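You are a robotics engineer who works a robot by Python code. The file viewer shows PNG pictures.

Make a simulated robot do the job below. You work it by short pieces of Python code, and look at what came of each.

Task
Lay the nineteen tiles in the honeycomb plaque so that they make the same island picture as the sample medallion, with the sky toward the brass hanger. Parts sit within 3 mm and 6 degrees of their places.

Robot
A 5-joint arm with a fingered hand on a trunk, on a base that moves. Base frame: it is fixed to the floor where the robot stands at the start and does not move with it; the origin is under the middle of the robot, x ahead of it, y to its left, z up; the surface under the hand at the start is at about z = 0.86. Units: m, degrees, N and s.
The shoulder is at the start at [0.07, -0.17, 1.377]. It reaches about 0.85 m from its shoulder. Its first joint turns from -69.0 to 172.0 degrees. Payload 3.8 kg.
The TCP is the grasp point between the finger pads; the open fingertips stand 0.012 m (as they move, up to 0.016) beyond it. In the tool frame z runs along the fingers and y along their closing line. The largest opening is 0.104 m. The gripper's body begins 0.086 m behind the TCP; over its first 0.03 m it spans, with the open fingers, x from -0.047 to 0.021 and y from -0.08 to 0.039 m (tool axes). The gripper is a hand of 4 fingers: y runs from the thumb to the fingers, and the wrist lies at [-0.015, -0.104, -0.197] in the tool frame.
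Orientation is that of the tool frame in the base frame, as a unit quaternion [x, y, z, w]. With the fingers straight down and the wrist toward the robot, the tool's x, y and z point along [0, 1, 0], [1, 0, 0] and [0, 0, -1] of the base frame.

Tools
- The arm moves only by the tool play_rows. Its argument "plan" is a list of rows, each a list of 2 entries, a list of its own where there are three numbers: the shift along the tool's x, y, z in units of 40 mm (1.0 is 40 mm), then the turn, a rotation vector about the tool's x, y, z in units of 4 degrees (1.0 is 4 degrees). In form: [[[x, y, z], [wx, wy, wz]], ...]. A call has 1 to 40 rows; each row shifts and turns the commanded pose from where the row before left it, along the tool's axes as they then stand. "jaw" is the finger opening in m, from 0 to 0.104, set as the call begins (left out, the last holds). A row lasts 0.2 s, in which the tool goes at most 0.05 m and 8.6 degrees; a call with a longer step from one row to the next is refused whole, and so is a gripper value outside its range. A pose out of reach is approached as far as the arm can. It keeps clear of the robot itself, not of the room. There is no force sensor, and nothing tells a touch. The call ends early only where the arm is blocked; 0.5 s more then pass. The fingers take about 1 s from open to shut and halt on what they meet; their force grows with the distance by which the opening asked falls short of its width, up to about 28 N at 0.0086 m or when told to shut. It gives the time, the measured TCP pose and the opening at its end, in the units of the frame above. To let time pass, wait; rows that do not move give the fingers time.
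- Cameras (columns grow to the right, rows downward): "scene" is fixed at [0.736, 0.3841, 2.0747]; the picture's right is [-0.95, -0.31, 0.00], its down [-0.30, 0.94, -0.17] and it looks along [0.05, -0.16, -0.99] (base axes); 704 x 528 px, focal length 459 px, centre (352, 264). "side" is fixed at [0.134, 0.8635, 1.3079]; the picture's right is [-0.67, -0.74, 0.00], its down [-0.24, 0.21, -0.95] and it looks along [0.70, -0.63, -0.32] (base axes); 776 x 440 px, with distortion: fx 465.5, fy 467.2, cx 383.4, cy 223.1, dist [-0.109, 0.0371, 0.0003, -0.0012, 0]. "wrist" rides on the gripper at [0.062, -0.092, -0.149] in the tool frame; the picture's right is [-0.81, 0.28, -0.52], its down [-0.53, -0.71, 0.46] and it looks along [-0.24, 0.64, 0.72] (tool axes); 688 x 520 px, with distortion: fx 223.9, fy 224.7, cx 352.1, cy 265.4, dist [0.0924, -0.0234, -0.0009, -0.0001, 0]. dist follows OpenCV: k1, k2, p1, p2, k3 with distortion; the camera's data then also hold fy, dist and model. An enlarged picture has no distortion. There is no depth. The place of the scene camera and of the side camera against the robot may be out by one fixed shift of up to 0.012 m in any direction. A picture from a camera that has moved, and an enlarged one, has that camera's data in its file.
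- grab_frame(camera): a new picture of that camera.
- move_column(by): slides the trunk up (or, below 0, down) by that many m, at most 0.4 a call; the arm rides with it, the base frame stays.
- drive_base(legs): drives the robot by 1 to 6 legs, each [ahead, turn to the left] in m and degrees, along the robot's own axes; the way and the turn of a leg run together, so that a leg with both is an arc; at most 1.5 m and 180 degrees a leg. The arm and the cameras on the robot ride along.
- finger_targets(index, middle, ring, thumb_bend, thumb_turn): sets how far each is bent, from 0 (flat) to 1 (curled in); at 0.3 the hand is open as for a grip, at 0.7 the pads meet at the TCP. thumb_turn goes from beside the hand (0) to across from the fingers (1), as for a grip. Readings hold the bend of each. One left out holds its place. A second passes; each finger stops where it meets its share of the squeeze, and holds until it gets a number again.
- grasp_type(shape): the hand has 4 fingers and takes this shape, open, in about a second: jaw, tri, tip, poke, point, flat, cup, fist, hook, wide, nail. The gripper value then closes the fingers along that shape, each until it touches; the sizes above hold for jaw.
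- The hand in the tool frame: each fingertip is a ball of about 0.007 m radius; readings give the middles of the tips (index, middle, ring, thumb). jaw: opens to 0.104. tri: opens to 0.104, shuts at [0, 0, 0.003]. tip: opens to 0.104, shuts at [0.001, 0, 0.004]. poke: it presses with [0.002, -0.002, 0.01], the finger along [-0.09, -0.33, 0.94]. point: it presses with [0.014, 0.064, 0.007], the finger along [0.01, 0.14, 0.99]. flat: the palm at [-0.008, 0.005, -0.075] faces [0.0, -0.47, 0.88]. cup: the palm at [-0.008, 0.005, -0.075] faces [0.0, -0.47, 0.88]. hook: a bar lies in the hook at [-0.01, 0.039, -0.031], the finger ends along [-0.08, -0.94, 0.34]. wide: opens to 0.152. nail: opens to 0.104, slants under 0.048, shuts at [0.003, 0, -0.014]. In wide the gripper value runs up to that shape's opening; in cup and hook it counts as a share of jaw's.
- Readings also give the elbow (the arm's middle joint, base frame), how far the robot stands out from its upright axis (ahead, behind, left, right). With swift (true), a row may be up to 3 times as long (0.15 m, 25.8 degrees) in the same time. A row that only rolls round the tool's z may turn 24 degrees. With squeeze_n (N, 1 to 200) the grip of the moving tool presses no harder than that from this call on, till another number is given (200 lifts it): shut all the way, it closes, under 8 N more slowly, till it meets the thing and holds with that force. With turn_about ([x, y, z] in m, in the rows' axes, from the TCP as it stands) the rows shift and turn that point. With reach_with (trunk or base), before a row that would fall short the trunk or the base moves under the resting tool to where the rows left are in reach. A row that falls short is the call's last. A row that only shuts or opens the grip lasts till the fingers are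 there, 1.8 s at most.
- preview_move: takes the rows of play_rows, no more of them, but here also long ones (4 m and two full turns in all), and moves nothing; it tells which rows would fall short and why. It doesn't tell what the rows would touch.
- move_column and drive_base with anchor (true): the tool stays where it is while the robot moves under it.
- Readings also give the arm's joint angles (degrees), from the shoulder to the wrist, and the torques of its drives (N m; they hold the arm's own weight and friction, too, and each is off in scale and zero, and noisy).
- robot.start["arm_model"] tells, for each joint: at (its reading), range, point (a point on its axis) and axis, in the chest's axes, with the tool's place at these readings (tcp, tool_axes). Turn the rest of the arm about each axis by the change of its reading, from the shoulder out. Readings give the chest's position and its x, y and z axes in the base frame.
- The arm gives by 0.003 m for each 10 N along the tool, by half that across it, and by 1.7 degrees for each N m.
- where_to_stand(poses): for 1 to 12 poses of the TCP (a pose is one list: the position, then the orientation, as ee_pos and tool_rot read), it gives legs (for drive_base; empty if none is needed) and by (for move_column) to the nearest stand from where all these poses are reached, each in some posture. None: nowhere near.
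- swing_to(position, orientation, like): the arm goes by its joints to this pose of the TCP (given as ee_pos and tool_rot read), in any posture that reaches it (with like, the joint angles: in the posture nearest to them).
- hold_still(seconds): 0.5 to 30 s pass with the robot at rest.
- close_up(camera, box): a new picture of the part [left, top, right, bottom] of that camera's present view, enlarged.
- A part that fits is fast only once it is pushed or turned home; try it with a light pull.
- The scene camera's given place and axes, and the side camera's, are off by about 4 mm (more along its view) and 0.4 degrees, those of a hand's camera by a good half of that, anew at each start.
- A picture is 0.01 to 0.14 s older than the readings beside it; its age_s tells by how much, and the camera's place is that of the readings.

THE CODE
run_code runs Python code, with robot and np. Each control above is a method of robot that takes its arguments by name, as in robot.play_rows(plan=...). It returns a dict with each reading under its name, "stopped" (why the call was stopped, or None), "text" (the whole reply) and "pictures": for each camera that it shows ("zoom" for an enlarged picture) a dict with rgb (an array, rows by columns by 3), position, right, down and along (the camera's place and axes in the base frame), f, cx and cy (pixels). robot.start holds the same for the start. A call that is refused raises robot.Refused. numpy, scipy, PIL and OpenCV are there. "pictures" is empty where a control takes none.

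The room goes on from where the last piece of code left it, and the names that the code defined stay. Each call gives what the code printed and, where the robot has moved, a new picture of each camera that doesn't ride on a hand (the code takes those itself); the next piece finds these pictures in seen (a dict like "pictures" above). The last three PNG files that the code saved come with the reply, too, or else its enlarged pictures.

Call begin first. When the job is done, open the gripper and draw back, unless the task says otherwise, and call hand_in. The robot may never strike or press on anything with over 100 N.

Request:
begin()

```text
The code runs in /workdir/runs/start0.
time_s: 0.0
ee_pos: [0.4807, -0.3712, 1.0281]
tool_rot: [0.707, 0.707, 0.001, 0.0]
opening: 0.1037
shape: jaw
bend: [0.3, 0.3, 0.3, 0.3, 0.97]
fingertips: [[0.0067, 0.0577, 0.0036], [-0.0114, 0.0588, 0.0045], [-0.0286, 0.0585, -0.0002], [-0.0005, -0.0585, 0.0021]]
joint angles: [-53.0, 125.4, 0.0, 111.2, 0.0, -21.1, 125.4]
joint torques: [11.42, 6.96, -0.59, -0.77, 0.01, -0.41, 0.08]
elbow: [0.2433, -0.4445, 1.4677]
trunk travel left (down, up): [-0.829, 0.111]
robot x, y, heading: [-0.0007, 0.0005, 0.1]
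stands out: [0.557, 0.272, 0.309, 0.522]
chest position: [-0.001, -0.002, 1.3776]
chest axes: [[1.0, 0.0, -0.0001], [0.0, 1.0, 0.0003], [0.0001, -0.0003, 1.0]]
at 0 s; pictures: scene, side
```

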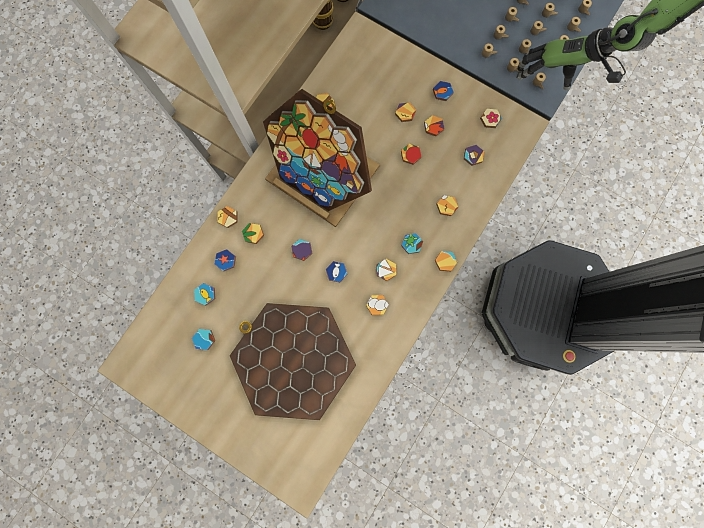

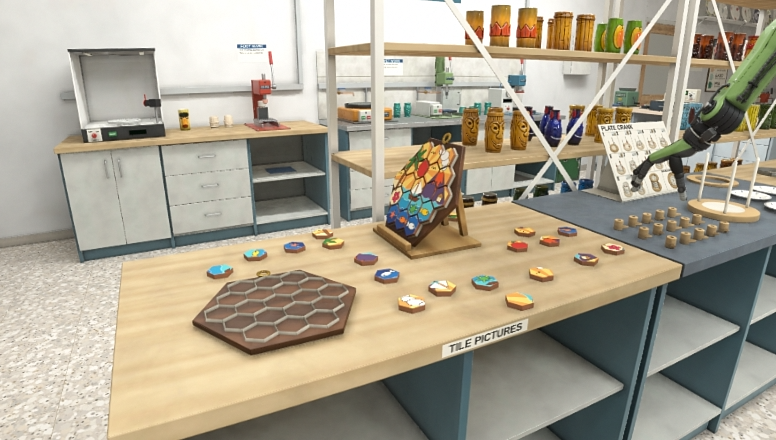

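```python
import json, pprint
from PIL import Image
s=robot.start
for k,v in s.items():
    if k not in('pictures','text'): print(k, v)
for k,p in s['pictures'].items():
    print(k,{a:b for a,b in p.items() if a!='rgb'})
def save(p,name):
    Image.fromarray(np.asarray(p['rgb'] if isinstance(p,dict) else p).astype(np.uint8)).save(name)
r=robot.close_up(camera='scene',box=[250,80,390,230]); z1=r['pictures']['zoom']; save(z1,'a.png'); print({a:b for a,b in z1.items() if a!='rgb'}, z1['rgb'].shape)
r=robot.close_up(camera='side',box=[360,125,500,265]); z2=r['pictures']['zoom']; save(z2,'b.png')
r=robot.close_up(camera='scene',box=[220,290,370,430]); z3=r['pictures']['zoom']; save(z3,'c.png')
```

```text
stopped None
time_s 0.0
ee_pos [0.4807, -0.3712, 1.0281]
tool_rot [0.707, 0.707, 0.001, 0.0]
opening 0.1037
shape jaw
bend [0.3, 0.3, 0.3, 0.3, 0.97]
fingertips [[0.0067, 0.0577, 0.0036], [-0.0114, 0.0588, 0.0045], [-0.0286, 0.0585, -0.0002], [-0.0005, -0.0585, 0.0021]]
joint angles [-53.0, 125.4, 0.0, 111.2, 0.0, -21.1, 125.4]
joint torques [11.42, 6.96, -0.59, -0.77, 0.01, -0.41, 0.08]
elbow [0.2433, -0.4445, 1.4677]
trunk travel left (down, up) [-0.829, 0.111]
robot x, y, heading [-0.0007, 0.0005, 0.1]
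stands out [0.557, 0.272, 0.309, 0.522]
chest position [-0.001, -0.002, 1.3776]
chest axes [[1.0, 0.0, -0.0001], [0.0, 1.0, 0.0003], [0.0001, -0.0003, 1.0]]
arm_model {'at': [-53.0, 125.42, 0.0, 111.15, 0.0, -21.14, 125.42], 'range': [[-66.0, 170.0], [-23.0, 147.0], [0.0, 0.0], [2.0, 144.0], [0.0, 0.0], [-115.0, 115.0], [-172.0, 172.0]], 'point': [[0.0699, -0.1001, 0.0001], [0.0699, -0.1692, 0.0001], [0.1171, -0.2522, 0.0357], [0.2449, -0.4459, 0.095], [0.2999, -0.4418, 0.0171], [0.3759, -0.3851, -0.1508], [0.409, -0.3851, -0.1947]], 'axis': [[0.0, -1.0, 0.0003], [-0.6019, 0.0002, 0.7986], [0.0, 0.0, 0.0], [0.6508, 0.5797, 0.4903], [0.0, 0.0, 0.0], [0.6508, 0.5797, 0.4903], [0.6018, -0.0001, -0.7986]], 'slides': [False, False, False, False, False, False, False], 'tcp': [0.4804, -0.3702, -0.348], 'tool_axes': [[-0.0001, 1.0, -0.0002], [1.0, 0.0001, 0.0], [0.0, -0.0002, -1.0]]}
scene {'position': array([0.736 , 0.3841, 2.0747]), 'right': array([-0.9519, -0.3063,  0.    ]), 'down': array([-0.302 ,  0.9386, -0.1666]), 'along': array([ 0.051 , -0.1586, -0.986 ]), 'f': 458.7, 'cx': 352.0, 'cy': 264.0, 'age_s': 0.101}
wrist {'position': array([ 0.3874, -0.3106,  1.1755]), 'right': array([ 0.2756, -0.8101,  0.5174]), 'down': array([-0.7131, -0.5333, -0.4552]), 'along': array([ 0.6447, -0.2434, -0.7246]), 'f': 223.9, 'cx': 352.1, 'cy': 265.4, 'fy': 224.7, 'dist': array([ 0.0924, -0.0234, -0.0009, -0.0001,  0.    ]), 'model': 'radial', 'age_s': 0.041}
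side {'position': array([0.134 , 0.8635, 1.3079]), 'right': array([-0.6694, -0.7429,  0.    ]), 'down': array([-0.2357,  0.2124, -0.9484]), 'along': array([ 0.7045, -0.6348, -0.3172]), 'f': 465.5, 'cx': 383.4, 'cy': 223.1, 'fy': 467.2, 'dist': array([-0.109 ,  0.0371,  0.0003, -0.0012,  0.    ]), 'model': 'radial', 'age_s': 0.088}
{'position': array([0.736 , 0.3841, 2.0747]), 'right': array([-0.9519, -0.3063,  0.    ]), 'down': array([-0.302 ,  0.9386, -0.1666]), 'along': array([ 0.051 , -0.1586, -0.986 ]), 'f': 1614.8, 'cx': 464.6, 'cy': 647.7, 'age_s': 0.101} (528, 704, 3)
at 0 s; pictures: a.png, b.png, c.png
```

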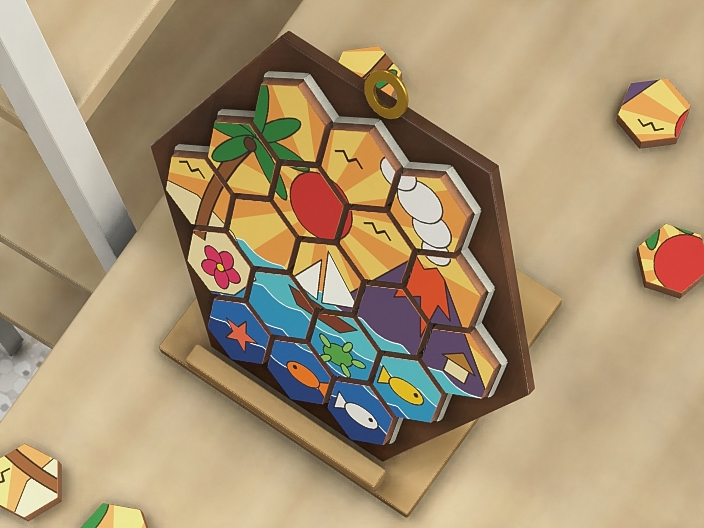

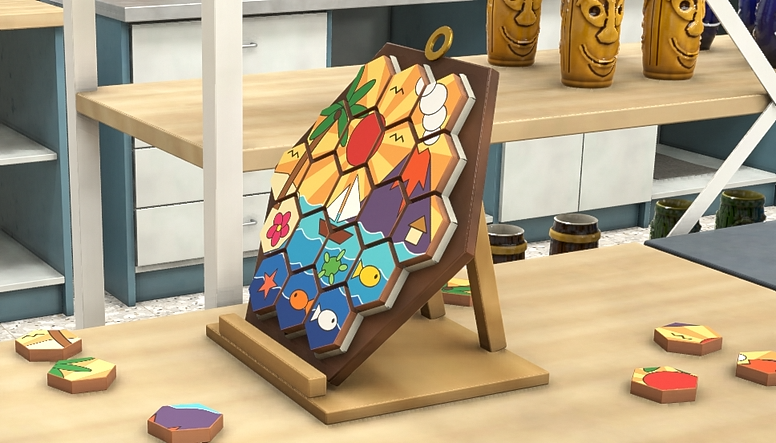

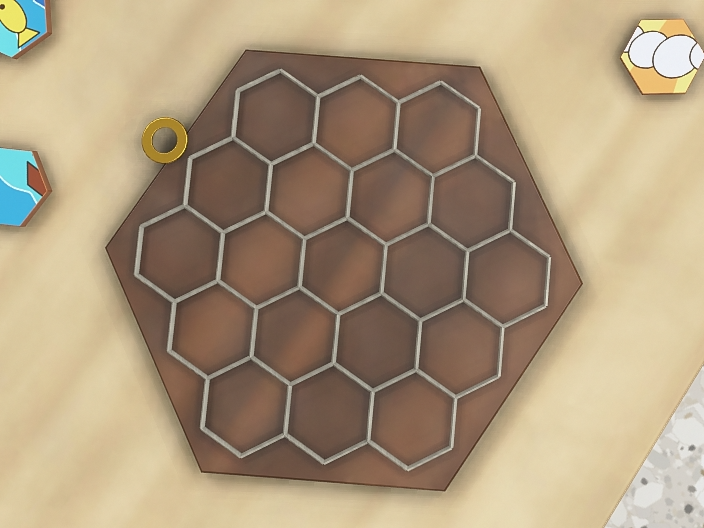

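```python
import cv2
def proj(p,X):
    X=np.atleast_2d(np.asarray(X,float)); d=X-p['position']
    x=d@p['right']; y=d@p['down']; z=d@p['along']
    x=x/z;y=y/z
    if 'dist' in p and p['dist'] is not None:
        k1,k2,p1,p2,k3=p['dist']; r2=x*x+y*y; g=1+k1*r2+k2*r2**2+k3*r2**3
        x,y=x*g+2*p1*x*y+p2*(r2+2*x*x), y*g+p1*(r2+2*y*y)+2*p2*x*y
    return np.c_[p['f']*x+p['cx'],p.get('fy',p['f'])*y+p['cy']]
def ray(p,uv):
    uv=np.atleast_2d(np.asarray(uv,float))
    x=(uv[:,0]-p['cx'])/p['f']; y=(uv[:,1]-p['cy'])/p.get('fy',p['f'])
    if 'dist' in p and p['dist'] is not None:
        k1,k2,p1,p2,k3=p['dist']; xd,yd=x.copy(),y.copy()
        for _ in range(40):
            r2=x*x+y*y; g=1+k1*r2+k2*r2**2+k3*r2**3
            x=(xd-2*p1*x*y-p2*(r2+2*x*x))/g; y=(yd-p1*(r2+2*y*y)-2*p2*x*y)/g
    d=x[:,None]*p['right']+y[:,None]*p['down']+p['along']
    return d/np.linalg.norm(d,axis=1)[:,None]
def onz(p,uv,z):
    d=ray(p,uv); t=(z-p['position'][2])/d[:,2]
    return p['position']+t[:,None]*d
def tri(ps,uvs):
    A=np.zeros((3,3));b=np.zeros(3)
    for p,uv in zip(ps,uvs):
        d=ray(p,uv)[0]; M=np.eye(3)-np.outer(d,d); A+=M; b+=M@p['position']
    X=np.linalg.solve(A,b)
    return X,[np.linalg.norm(np.cross(X-p['position'],ray(p,uv)[0])) for p,uv in zip(ps,uvs)]
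sc=s['pictures']['scene']; sd=s['pictures']['side']
def zoom(cam,box):
    return robot.close_up(camera=cam,box=[float(b) for b in box])['pictures']['zoom']
za=zoom('scene',[385,75,515,173]); save(za,'a.png')
zb=zoom('scene',[320,190,490,320]); save(zb,'b.png')
zc=zoom('scene',[150,200,350,355]); save(zc,'c.png')
for uv_s,uv_d in [((443,90),(567,230)),((491,117),(613,246)),((446,260),(519,298)),((377,305),(411,301)),((204,339),(220,269)),((227,216),(322,232)),((336,271),(387,273))]:
    print(tri([sc,sd],[uv_s,uv_d]))
```

```text
(array([ 0.70570715, -0.36738022,  0.86935513]), [np.float64(0.0001502871707595299), np.float64(0.0001502871707595166)])
(array([ 0.5544775 , -0.3273727 ,  0.87355247]), [np.float64(0.00039222289594515586), np.float64(0.0003922228959453228)])
(array([0.56515965, 0.10537866, 0.87334582]), [np.float64(0.0021542411147644678), np.float64(0.0021542411147641603)])
(array([0.70348396, 0.27543493, 0.87385935]), [np.float64(0.0013529419093590324), np.float64(0.0013529419093589294)])
(array([1.10184428, 0.49525379, 0.87439273]), [np.float64(0.00017974231104938437), np.float64(0.00017974231104947203)])
(array([1.16132161, 0.16898838, 0.87088775]), [np.float64(0.00042240991240222354), np.float64(0.0004224099124023178)])
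(array([0.83302314, 0.22215424, 0.87363688]), [np.float64(0.0004841217229877423), np.float64(0.0004841217229876571)])
at 0 s; pictures: a.png, b.png, c.png
```

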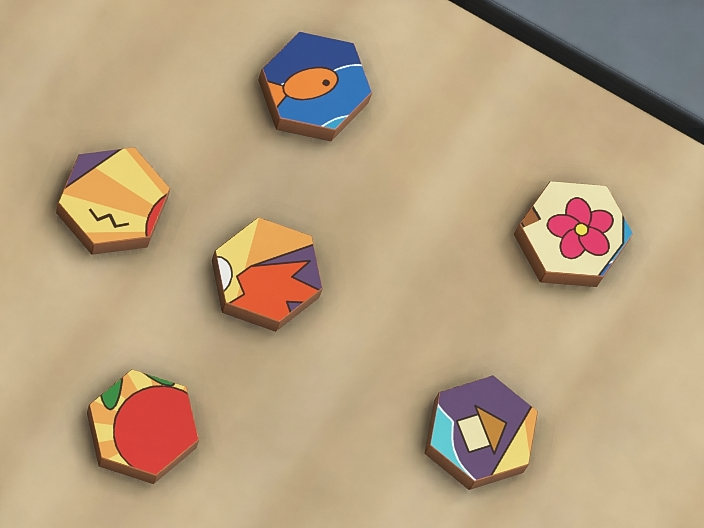

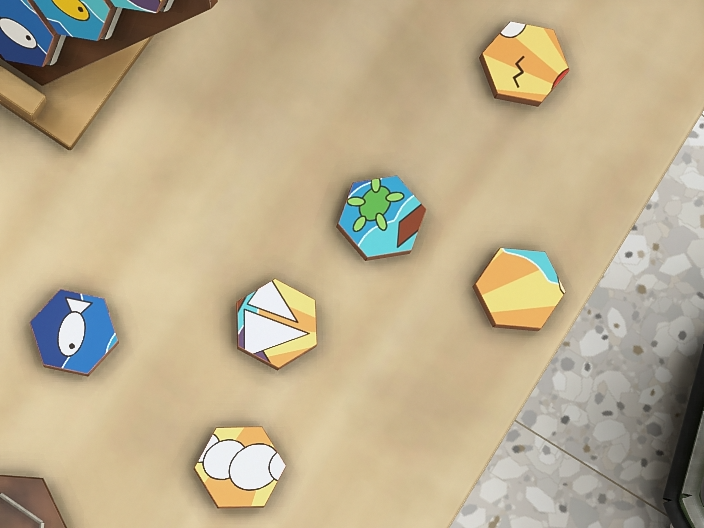

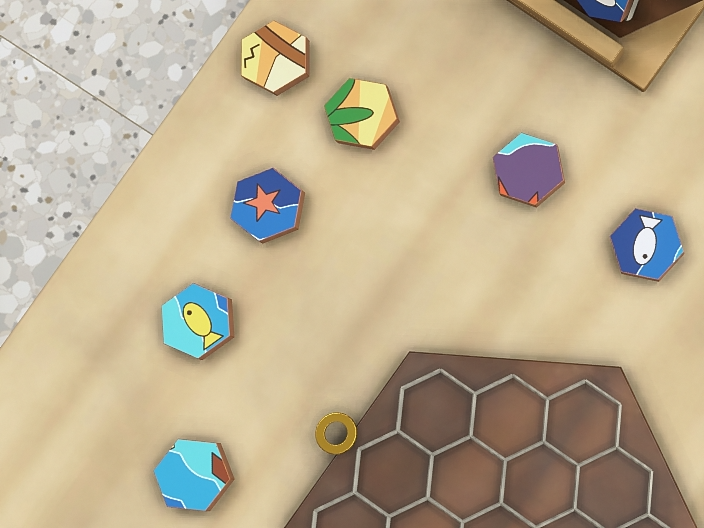

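```python
def zoomc(cam,uv,w=117,h=88):
    return zoom(cam,[uv[0]-w/2,uv[1]-h/2,uv[0]+w/2,uv[1]+h/2])
def ortho(p,c,z,half,res=0.00025,ex=(0,-1,0),ey=(-1,0,0)):
    # image right = ex, image down = ey (default: as seen from above with base x up)
    n=int(round(2*half/res)); g=(np.arange(n)-(n-1)/2)*res
    U,V=np.meshgrid(g,g); c3=np.array([c[0],c[1],z])
    X=c3+U.reshape(-1,1)*np.array(ex)+V.reshape(-1,1)*np.array(ey)
    uv=proj(p,X).astype(np.float32)-PIXOFF
    return cv2.remap(np.asarray(p['rgb']).astype(np.uint8),uv[:,0].reshape(n,n).astype(np.float32),uv[:,1].reshape(n,n).astype(np.float32),cv2.INTER_CUBIC)
PIXOFF=0.5
tiles_uv={'ofish':(443,90),'birdR':(405,111),'volc':(434,126),'flower':(491,117),'sun':(411,154),'hut':(474,155),'birdT':(447,205),'turtle':(412,243),'rays':(446,260),'sail':(386,269),'cloud':(377,305),'wfish':(336,271),'purple':(302,249),'leaf':(253,233),'trunk':(227,216),'star':(225,259),'yfish':(205,294),'sea':(204,339),'palm':(324,101)}
TZ={}
ims=[]
for k,uv in tiles_uv.items():
    TZ[k]=zoomc('scene',uv)
    c=onz(sc,uv,0.872)[0]
    im=ortho(TZ[k],c,0.872,0.04,0.0004).copy()
    cv2.putText(im,k,(3,14),0,0.5,(0,0,0),1)
    ims.append(im); print(k,c.round(4))
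ims.append(ims[0]*0)
save(np.vstack([np.hstack(ims[i*5:i*5+5]) for i in range(4)]),'a.png')
save(ortho(sc,(0.85,0.15),0.872,0.7,0.0013),'b.png')
print({a:b for a,b in TZ['sun'].items() if a!='rgb'})
```

```text
ofish [ 0.7057 -0.3658  0.872 ]
birdR [ 0.79   -0.2713  0.872 ]
volc [ 0.6996 -0.253   0.872 ]
flower [ 0.5546 -0.328   0.872 ]
sun [ 0.7373 -0.1538  0.872 ]
hut [ 0.5703 -0.2044  0.872 ]
birdT [ 0.6022 -0.0433  0.872 ]
turtle [0.6626 0.0871 0.872 ]
rays [0.5632 0.1037 0.872 ]
sail [0.7082 0.1758 0.872 ]
cloud [0.7025 0.2743 0.872 ]
wfish [0.8328 0.2216 0.872 ]
purple [0.9379 0.1929 0.872 ]
leaf [1.0776 0.1917 0.872 ]
trunk [1.1607 0.1688 0.872 ]
star [1.1244 0.2814 0.872 ]
yfish [1.1417 0.3852 0.872 ]
sea [1.1025 0.4953 0.872 ]
palm [ 1.0168 -0.2303  0.872 ]
{'position': array([0.736 , 0.3841, 2.0747]), 'right': array([-0.9519, -0.3063,  0.    ]), 'down': array([-0.302 ,  0.9386, -0.1666]), 'along': array([ 0.051 , -0.1586, -0.986 ]), 'f': 2752.4, 'cx': -2.0, 'cy': 924.0, 'age_s': 0.101}
at 0 s; pictures: a.png, b.png
```

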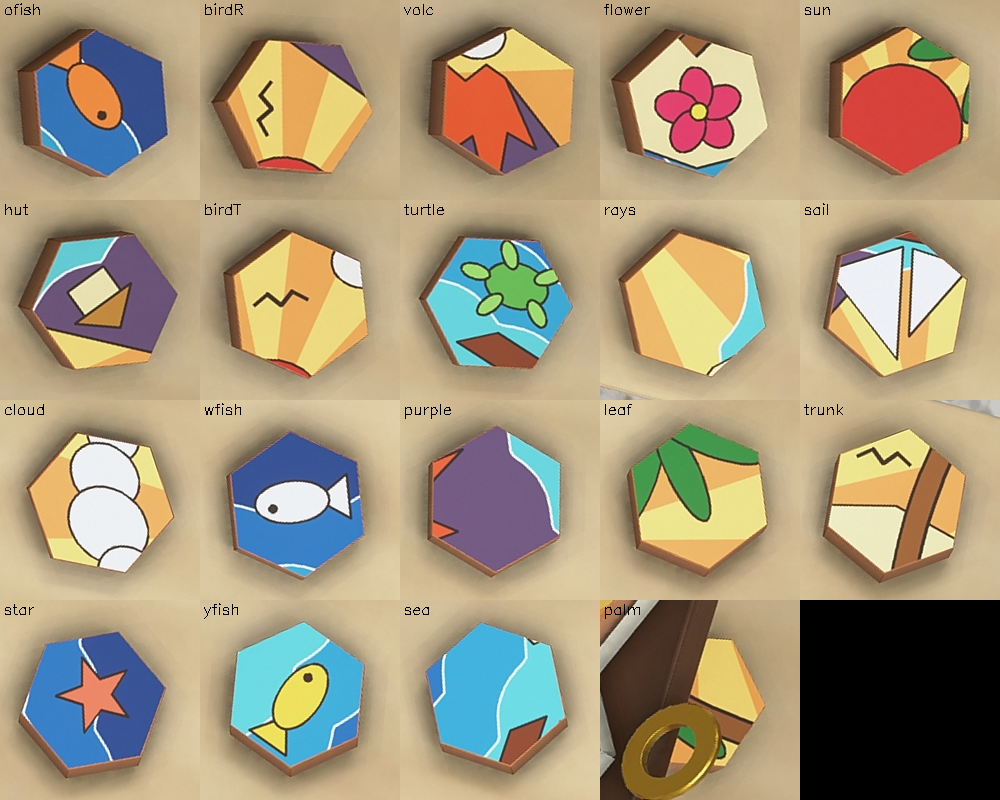

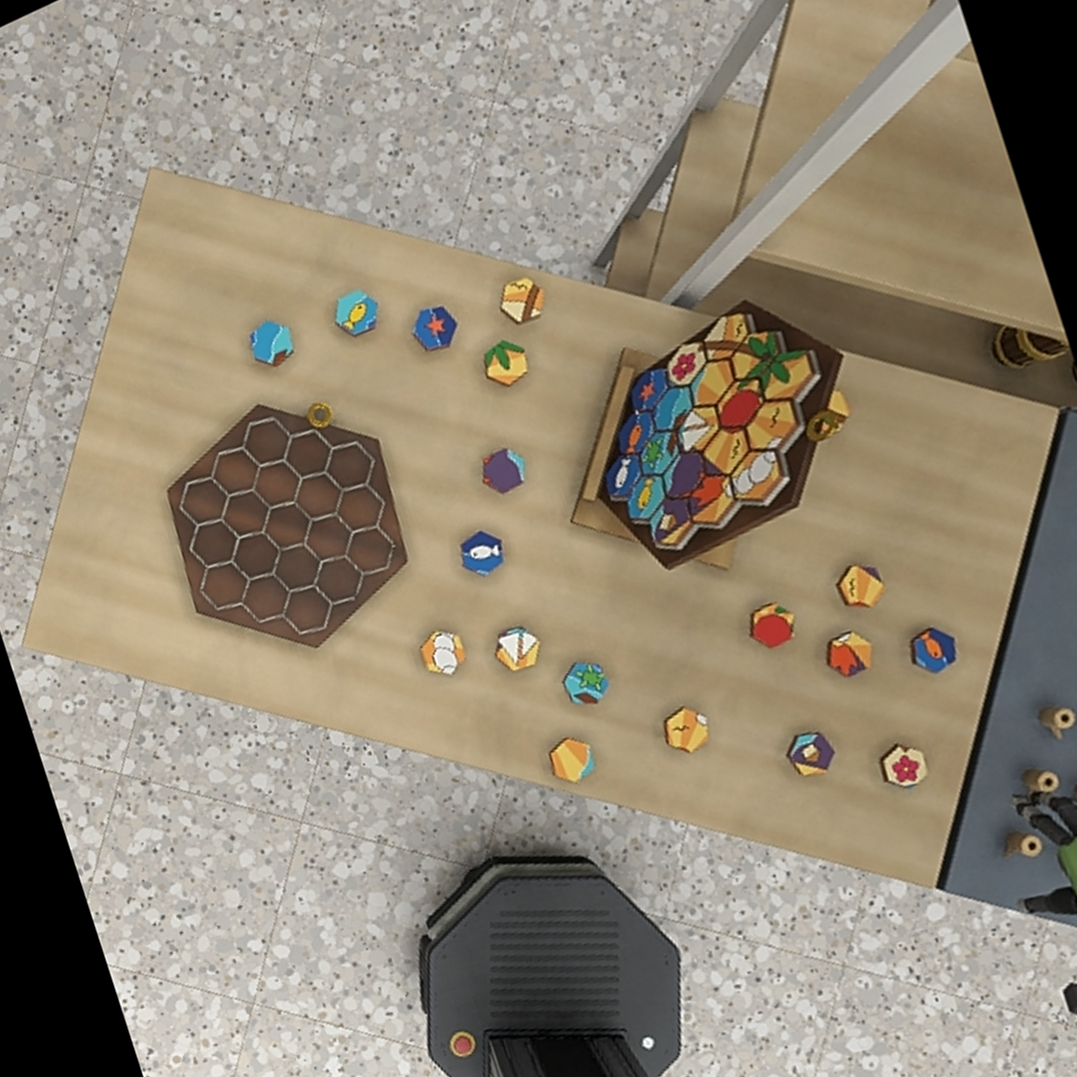

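```python
import time
# sample: homography from tile centres (in z1 zoom)
def cellxy(r,i,pitch=1.0):
    n=[3,4,5,4,3][r]
    return np.array([(i-(n-1)/2)*pitch,(2-r)*pitch*np.sqrt(3)/2])
layout=[['leaf','birdT','cloud'],['palm','sun','birdR','volc'],['trunk','rays','sail','purple','hut'],['flower','sea','turtle','yfish'],['star','ofish','wfish']]
cell={n:(r,i) for r,row in enumerate(layout) for i,n in enumerate(row)}
pts={'leaf':(290,121),'birdT':(361,165),'cloud':(434,210),'sun':(314,202),'trunk':(195,191),'hut':(459,362),'star':(238,331),'wfish':(362,410),'sail':(324,277),'flower':(219,263),'turtle':(343,345)}
src=np.array([cellxy(*cell[k])*[180,-180]+500 for k in pts],np.float32); dst=np.array(list(pts.values()),np.float32)
H,_=cv2.findHomography(src,dst)
samp=cv2.warpPerspective(np.asarray(z1['rgb']).astype(np.uint8),H,(1000,1000),flags=cv2.WARP_INVERSE_MAP|cv2.INTER_CUBIC)
save(samp,'a.png')
zp=zoom('side',[185,255,365,360]); save(zp,'b.png')
zq=zoom('side',[260,285,390,360]); save(zq,'c.png')
```

```text
at 0 s; pictures: a.png, b.png, c.png
```

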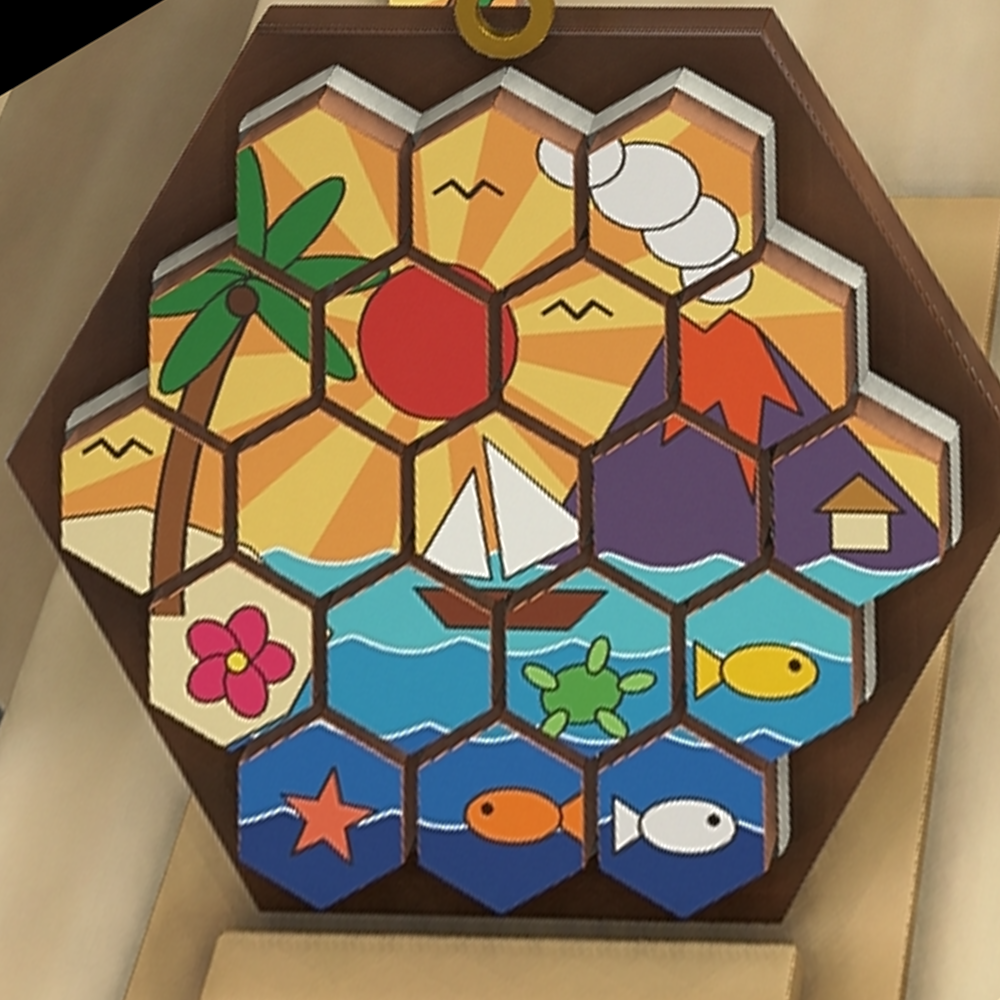

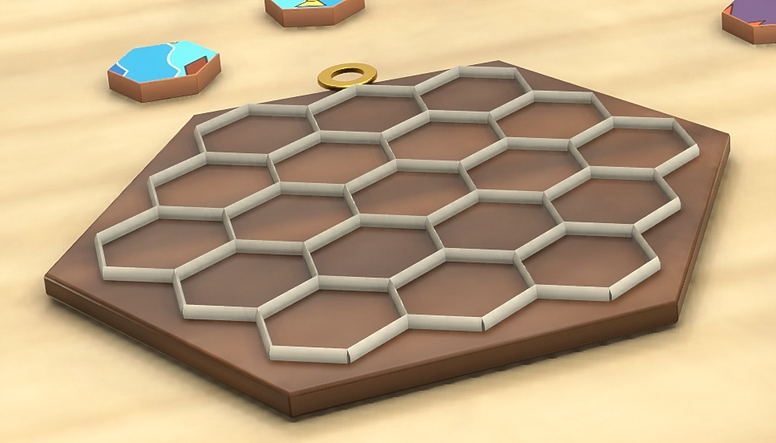

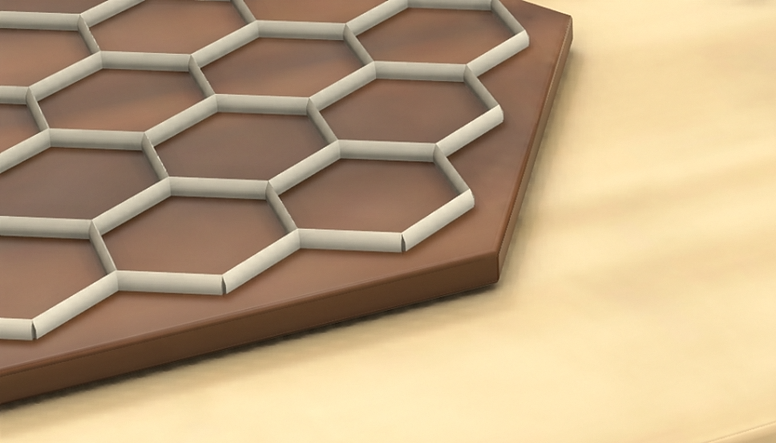

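```python
from scipy.optimize import least_squares, minimize
from scipy.spatial.transform import Rotation as Rot
from scipy.ndimage import map_coordinates, gaussian_filter
def samp_img(img,uv):
    return np.stack([map_coordinates(img[...,c],[uv[:,1]-PIXOFF,uv[:,0]-PIXOFF],order=1,mode='nearest') for c in range(img.shape[2])],-1)
def rot2(a):
    a=np.radians(a); return np.array([[np.cos(a),-np.sin(a)],[np.sin(a),np.cos(a)]])
# plaque frame: up = direction 'ang' in base frame
def cellpos(P,r,i):
    q=cellxy(r,i,P[3]); return np.array(P[:2])+rot2(P[2]-90)@q
def wallpts(P,z):
    out=[]
    for r,row in enumerate(layout):
        for i in range(len(row)):
            c=cellpos(P,r,i)
            for k in range(6):
                n=rot2(P[2]-90+60*k)@[1,0]; t=np.array([-n[1],n[0]])
                for u in np.linspace(-.22,.22,5):
                    out.append([*(c+n*P[3]/2+t*u*P[3]),z])
    return np.array(out)
def fitplaque(p,P0,z):
    img=np.asarray(p['rgb']).astype(float)[...,2:3]
    for sg in (4,2,1):
        g=gaussian_filter(img,(sg,sg,0))
        f=lambda v:-samp_img(g,proj(p,wallpts(np.array(P0)+v*[.001,.001,.5,.0003],z))).mean()
        v=minimize(f,np.zeros(4),method='Nelder-Mead',options=dict(initial_simplex=np.vstack([np.zeros(4),np.eye(4)]),xatol=.01,fatol=.001)).x
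        P0=np.array(P0)+v*[.001,.001,.5,.0003]
    return P0,-f(np.zeros(4))
c=onz(z3,(343,269),0.876)[0]; h=onz(z3,(164,140),0.872)[0]
P0=[c[0],c[1],np.degrees(np.arctan2(h[1]-c[1],h[0]-c[0])),0.056]; print(P0)
PL,_=fitplaque(z3,P0,0.876); print(PL)
# triangulate plaque vertices
for a,b in [((245,50),None)]: pass
V=np.array([[*(PL[:2]+rot2(PL[2]-90+60*k)@[0.162,0]),0.87] for k in range(6)])
print(proj(z3,V).round(),proj(zp,V).round())
for a,b in [((245,50),(499,60)),((480,67),(730,133)),((582,284),(679,304)),((445,490),(291,394)),((202,472),(45,277)),((106,247),(194,116))]:
    print(tri([z3,zp],[a,b]))
am=s['arm_model']
JI=[0,1,3,5,6]
AT=np.array(am['at'])[JI]; PT=np.array(am['point'])[JI]; AX=np.array(am['axis'])[JI]; AX/=np.linalg.norm(AX,axis=1)[:,None]
RG=np.array(am['range'])[JI]
T0=np.array(am['tcp']); R0=np.array(am['tool_axes']).T
def rodr(a,t):
    K=np.array([[0,-a[2],a[1]],[a[2],0,-a[0]],[-a[1],a[0],0]]); return np.eye(3)+np.sin(t)*K+(1-np.cos(t))*K@K
def fk(q,full=False):
    R=np.eye(3);t=np.zeros(3);pts=[]
    for j in range(5):
        pts.append(R@PT[j]+t)
        Rj=rodr(AX[j],np.radians(q[j]-AT[j])); tj=PT[j]-Rj@PT[j]
        t=R@tj+t; R=R@Rj
    if full: return R@T0+t,R@R0,pts
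    return R@T0+t,R@R0
print(fk([0,0,0,0,0],True))
```

```text
[np.float64(0.8652943866339993), np.float64(0.47824201631016927), np.float64(-16.803226034304327), 0.056]
[  0.86593303   0.47621144 -16.42443815   0.05578817]
[[480.  69.]
 [248.  51.]
 [108. 247.]
 [204. 470.]
 [445. 489.]
 [581. 283.]] [[731. 142.]
 [499.  67.]
 [194. 123.]
 [ 47. 287.]
 [295. 409.]
 [681. 313.]]
(array([0.97868499, 0.35828805, 0.8738093 ]), [np.float64(0.0003658366419564244), np.float64(0.00036583664195633246)])
(array([0.82031313, 0.32041761, 0.87488339]), [np.float64(0.000688914699880416), np.float64(0.0006889146998806442)])
(array([0.70827275, 0.43860816, 0.87469203]), [np.float64(0.0006185558459123556), np.float64(0.000618555845912303)])
(array([0.75412244, 0.59387407, 0.87700956]), [np.float64(0.0007303933476827347), np.float64(0.0007303933476825434)])
(array([0.91146865, 0.63210158, 0.87510777]), [np.float64(0.00013923722864673396), np.float64(0.0001392372286466604)])
(array([1.02390483, 0.51388933, 0.87384114]), [np.float64(0.00010279385032281791), np.float64(0.00010279385032302376)])
(array([ 0.03474538, -0.15454951, -0.84340931]), array([[-1.17261272e-04,  7.98655433e-01, -6.01788605e-01],
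       [ 9.99999964e-01, -1.03997845e-04, -3.32873896e-04],
       [-3.28436264e-04, -6.01788582e-01, -7.98655373e-01]]), [array([ 6.990e-02, -1.001e-01,  1.000e-04]), array([ 6.99165557e-02, -1.69199998e-01,  1.08254374e-04]), array([ 0.09954688, -0.16931205, -0.33947374]), array([ 0.06997601, -0.16938138, -0.62302416]), array([ 0.06997434, -0.16941458, -0.67800433])])
at 0 s; pictures: none, as the robot has not moved
```

```python
def Rdown(psi):
    a=np.radians(psi); y=np.array([np.cos(a),np.sin(a),0]); z=np.array([0,0,-1.]); return np.c_[np.cross(y,z),y,z]
_p,_R,_pts=fk([0,0,0,0,0],True)
S=_pts[1]; E0=_pts[2]-S; F0=_pts[3]-_pts[2]
Wt=_R.T@(_pts[3]-_p); At=_R.T@np.array([0,0,-1.])
print(Wt,At,E0,F0)
# joint axes at zero
def axes_at(q):
    R=np.eye(3);o=[]
    for j in range(5):
        o.append(R@AX[j]); R=R@rodr(AX[j],np.radians(q[j]-AT[j]))
    return np.array(o)
print(axes_at([0,0,0,0,0]).round(3))
rng=np.random.default_rng(0)
N=3000000
q1=np.radians(rng.uniform(*RG[0],N));q2=np.radians(rng.uniform(*RG[1],N));q3=np.radians(rng.uniform(*RG[2],N))
A0=axes_at([0,0,0,0,0]).round()
R12=Rot.from_rotvec(q1[:,None]*A0[0])*Rot.from_rotvec(q2[:,None]*A0[1])
R3=R12*Rot.from_rotvec(q3[:,None]*A0[2])
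Eb=S+R12.apply(E0); Wb=Eb+R3.apply(F0)
d0=R3.apply([0,0,-1.]); d1=R3.apply(np.cross(A0[3],[0,0,-1.]))
amp=np.hypot(d0[:,2],d1[:,2]); ph=np.arctan2(d1[:,2],d0[:,2])
out=[]
for sg in (1,-1):
    ok=amp>At[2]
    q4=ph+sg*np.arccos(np.clip(-At[2]/amp,-1,1)); q4=(q4+np.pi)%(2*np.pi)-np.pi
    a=np.cos(q4)[:,None]*d0+np.sin(q4)[:,None]*d1
    psi=np.arctan2(a[:,1],a[:,0])
    yy=np.c_[np.cos(psi),np.sin(psi),0*psi]; zz=np.array([0,0,-1.]); xx=np.cross(yy,zz)
    P=Wb-(Wt[0]*xx+Wt[1]*yy+Wt[2]*zz)
    R4=R3*Rot.from_rotvec(q4[:,None]*A0[3])
    x0=R4.apply(_R[:,0]); ax=R4.apply(A0[4])
    q5=np.arctan2((np.cross(x0,xx)*ax).sum(1),(x0*xx).sum(1))
    ok&=(abs(q4)<np.radians(113))&(abs(q5)<np.radians(170))&(P[:,2]>-0.61)&(P[:,2]<-0.05)&(P[:,0]>0.2)&(Eb[:,2]>P[:,2]+0.15)
    out.append(np.c_[P,np.degrees(np.c_[psi,q1,q2,q3,q4,q5])][ok])
DB=np.vstack(out); print(DB.shape)
import matplotlib; matplotlib.use('Agg'); import matplotlib.pyplot as plt
xs=[0.75,0.65,0.55,0.45,0.35]; ys=[0.3,0.15,0,-0.15,-0.3,-0.45,-0.6]
fig,axs=plt.subplots(len(xs),len(ys),figsize=(16,10),sharex=True,sharey=True)
for i,x in enumerate(xs):
    for j,y in enumerate(ys):
        m=(abs(DB[:,0]-x)<.012)&(abs(DB[:,1]-y)<.012)
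        axs[i,j].scatter(DB[m,3],DB[m,2],c=DB[m,5],s=4,vmin=-23,vmax=147,cmap='jet'); axs[i,j].set_title(f'{x},{y}',fontsize=9); axs[i,j].grid()
plt.tight_layout(); plt.savefig('a.png',dpi=80)
```

```text
[-0.01490838 -0.1044866  -0.19720824] [3.28436264e-04 6.01788582e-01 7.98655373e-01] [ 2.96303229e-02 -1.12055030e-04 -3.39581995e-01] [-2.95708689e-02 -6.93271116e-05 -2.83550417e-01]
[[ 0. -1.  0.]
 [-1. -0. -0.]
 [ 0. -1.  0.]
 [ 0. -1.  0.]
 [ 0. -0. -1.]]
(465693, 9)
Traceback (most recent call last):
  File "code6", line 38, in <module>
    import matplotlib; matplotlib.use('Agg'); import matplotlib.pyplot as plt
    ^^^^^^^^^^^^^^^^^
ModuleNotFoundError: No module named 'matplotlib'
at 0 s; pictures: none, as the robot has not moved
```

```python
xs=[0.85,0.75,0.65,0.55,0.45,0.35]; ys=[0.3,0.15,0,-0.15,-0.3,-0.45,-0.6]
im=np.full((len(xs)*150,len(ys)*200,3),255,np.uint8)
for i,x in enumerate(xs):
    for j,y in enumerate(ys):
        m=(abs(DB[:,0]-x)<.012)&(abs(DB[:,1]-y)<.012)
        o=np.array([j*200+100,i*150+10])
        for a in (-90,-60,-30,0,30,60,90): cv2.line(im,(int(o[0]+a*.9),o[1]+10),(int(o[0]+a*.9),o[1]+135),(200,200,200) if a else (100,100,100))
        for zz in (-.1,-.2,-.3,-.4,-.5,-.6): cv2.line(im,(o[0]-90,int(o[1]-zz*220)),(o[0]+90,int(o[1]-zz*220)),(220,220,220))
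        for d in DB[m]:
            c=cv2.applyColorMap(np.uint8([[(d[5]+23)/170*255]]),cv2.COLORMAP_JET)[0,0][::-1]
            cv2.circle(im,(int(o[0]+d[3]*.9),int(o[1]-d[2]*220)),1,tuple(int(v) for v in c),-1)
        cv2.putText(im,f'{x},{y}',(o[0]-90,o[1]+8),0,.45,(0,0,0))
save(im,'a.png')
```

```text
at 0 s; pictures: a.png
```

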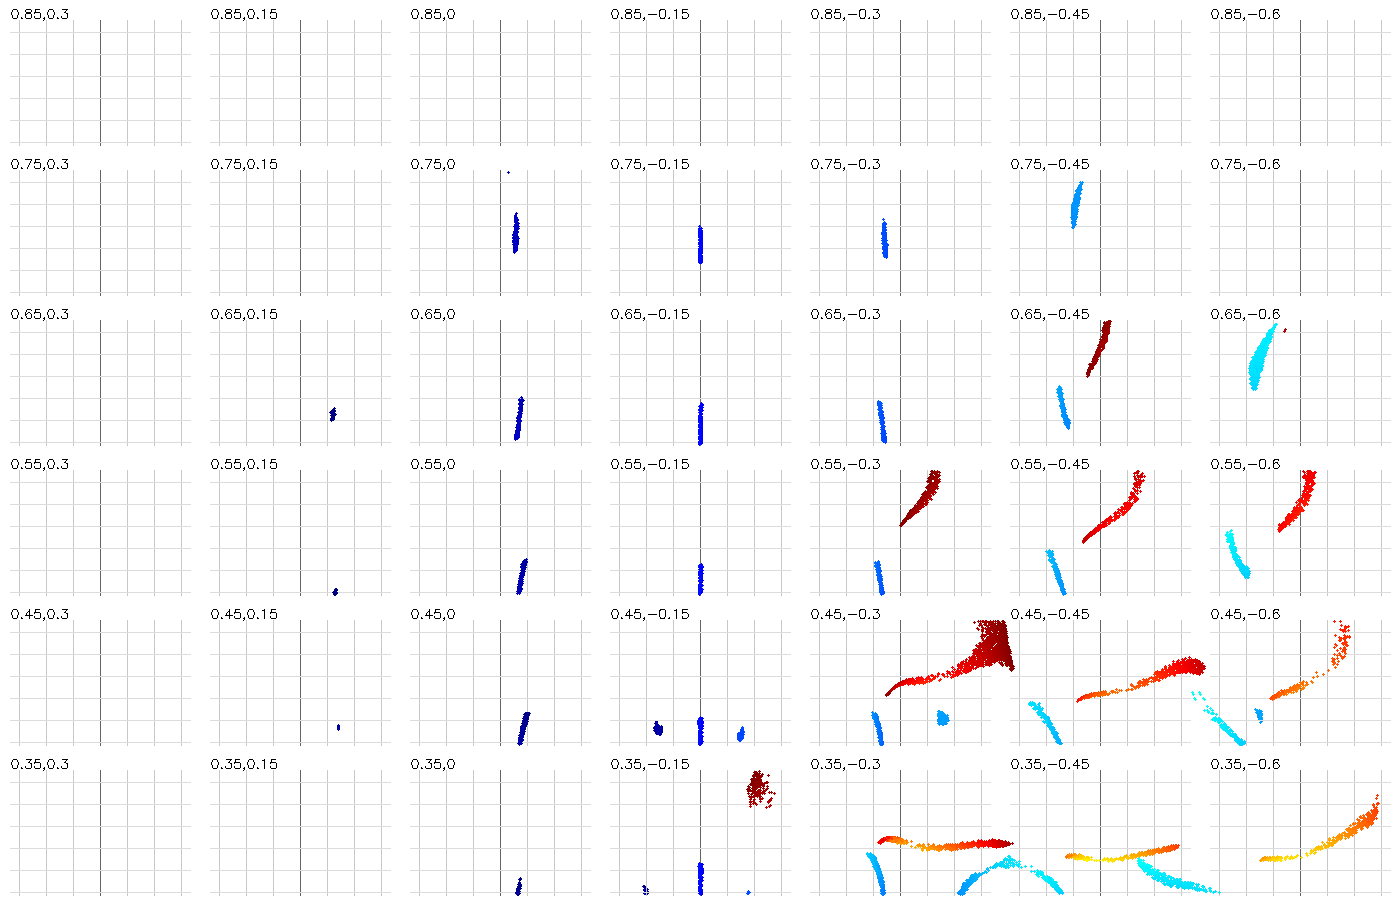

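```python
out=[]
for sg in (1,-1):
    ok=amp>At[2]
    q4=ph+sg*np.arccos(np.clip(-At[2]/amp,-1,1)); q4=(q4+np.pi)%(2*np.pi)-np.pi
    a=np.cos(q4)[:,None]*d0+np.sin(q4)[:,None]*d1
    psi=np.arctan2(a[:,1],a[:,0])
    yy=np.c_[np.cos(psi),np.sin(psi),0*psi]; zz=np.array([0,0,-1.]); xx=np.cross(yy,zz)
    P=Wb-(Wt[0]*xx+Wt[1]*yy+Wt[2]*zz)
    R4=R3*Rot.from_rotvec(q4[:,None]*A0[3])
    x0=R4.apply(_R[:,0]); ax=R4.apply(A0[4])
    q5=np.arctan2((np.cross(x0,xx)*ax).sum(1),(x0*xx).sum(1))
    ok&=(abs(q4)<np.radians(113))&(abs(q5)<np.radians(170))&(P[:,2]>-0.61)&(P[:,2]<-0.0)&(Eb[:,2]>P[:,2]+0.12)
    out.append(np.c_[P,np.degrees(np.c_[psi,q1,q2,q3,q4,q5])][ok])
DB=np.vstack(out); print(DB.shape)
xs=[0.5,0.4,0.3,0.2,0.1,0.0,-0.1,-0.2]; ys=[-0.4,-0.5,-0.6,-0.7,-0.8,-0.87]
im=np.full((len(xs)*150,len(ys)*240,3),255,np.uint8)
for i,x in enumerate(xs):
    for j,y in enumerate(ys):
        m=(abs(DB[:,0]-x)<.012)&(abs(DB[:,1]-y)<.012)
        o=np.array([j*240+120,i*150+10])
        for a in range(-180,181,60): cv2.line(im,(int(o[0]+a*.62),o[1]+10),(int(o[0]+a*.62),o[1]+135),(200,200,200) if a else (100,100,100))
        for zz in (-.1,-.2,-.3,-.4,-.5,-.6): cv2.line(im,(o[0]-112,int(o[1]-zz*220)),(o[0]+112,int(o[1]-zz*220)),(220,220,220))
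        for d in DB[m]:
            c=cv2.applyColorMap(np.uint8([[(d[5]+23)/170*255]]),cv2.COLORMAP_JET)[0,0][::-1]
            cv2.circle(im,(int(o[0]+d[3]*.62),int(o[1]-d[2]*220)),1,tuple(int(v) for v in c),-1)
        cv2.putText(im,f'{x},{y}',(o[0]-110,o[1]+8),0,.45,(0,0,0))
save(im,'a.png')
zt=zoom('side',[385,268,515,320]); save(zt,'b.png')
zh=zoom('side',[610,110,740,220]); save(zh,'c.png')
```

```text
(777293, 9)
at 0 s; pictures: a.png, b.png, c.png
```

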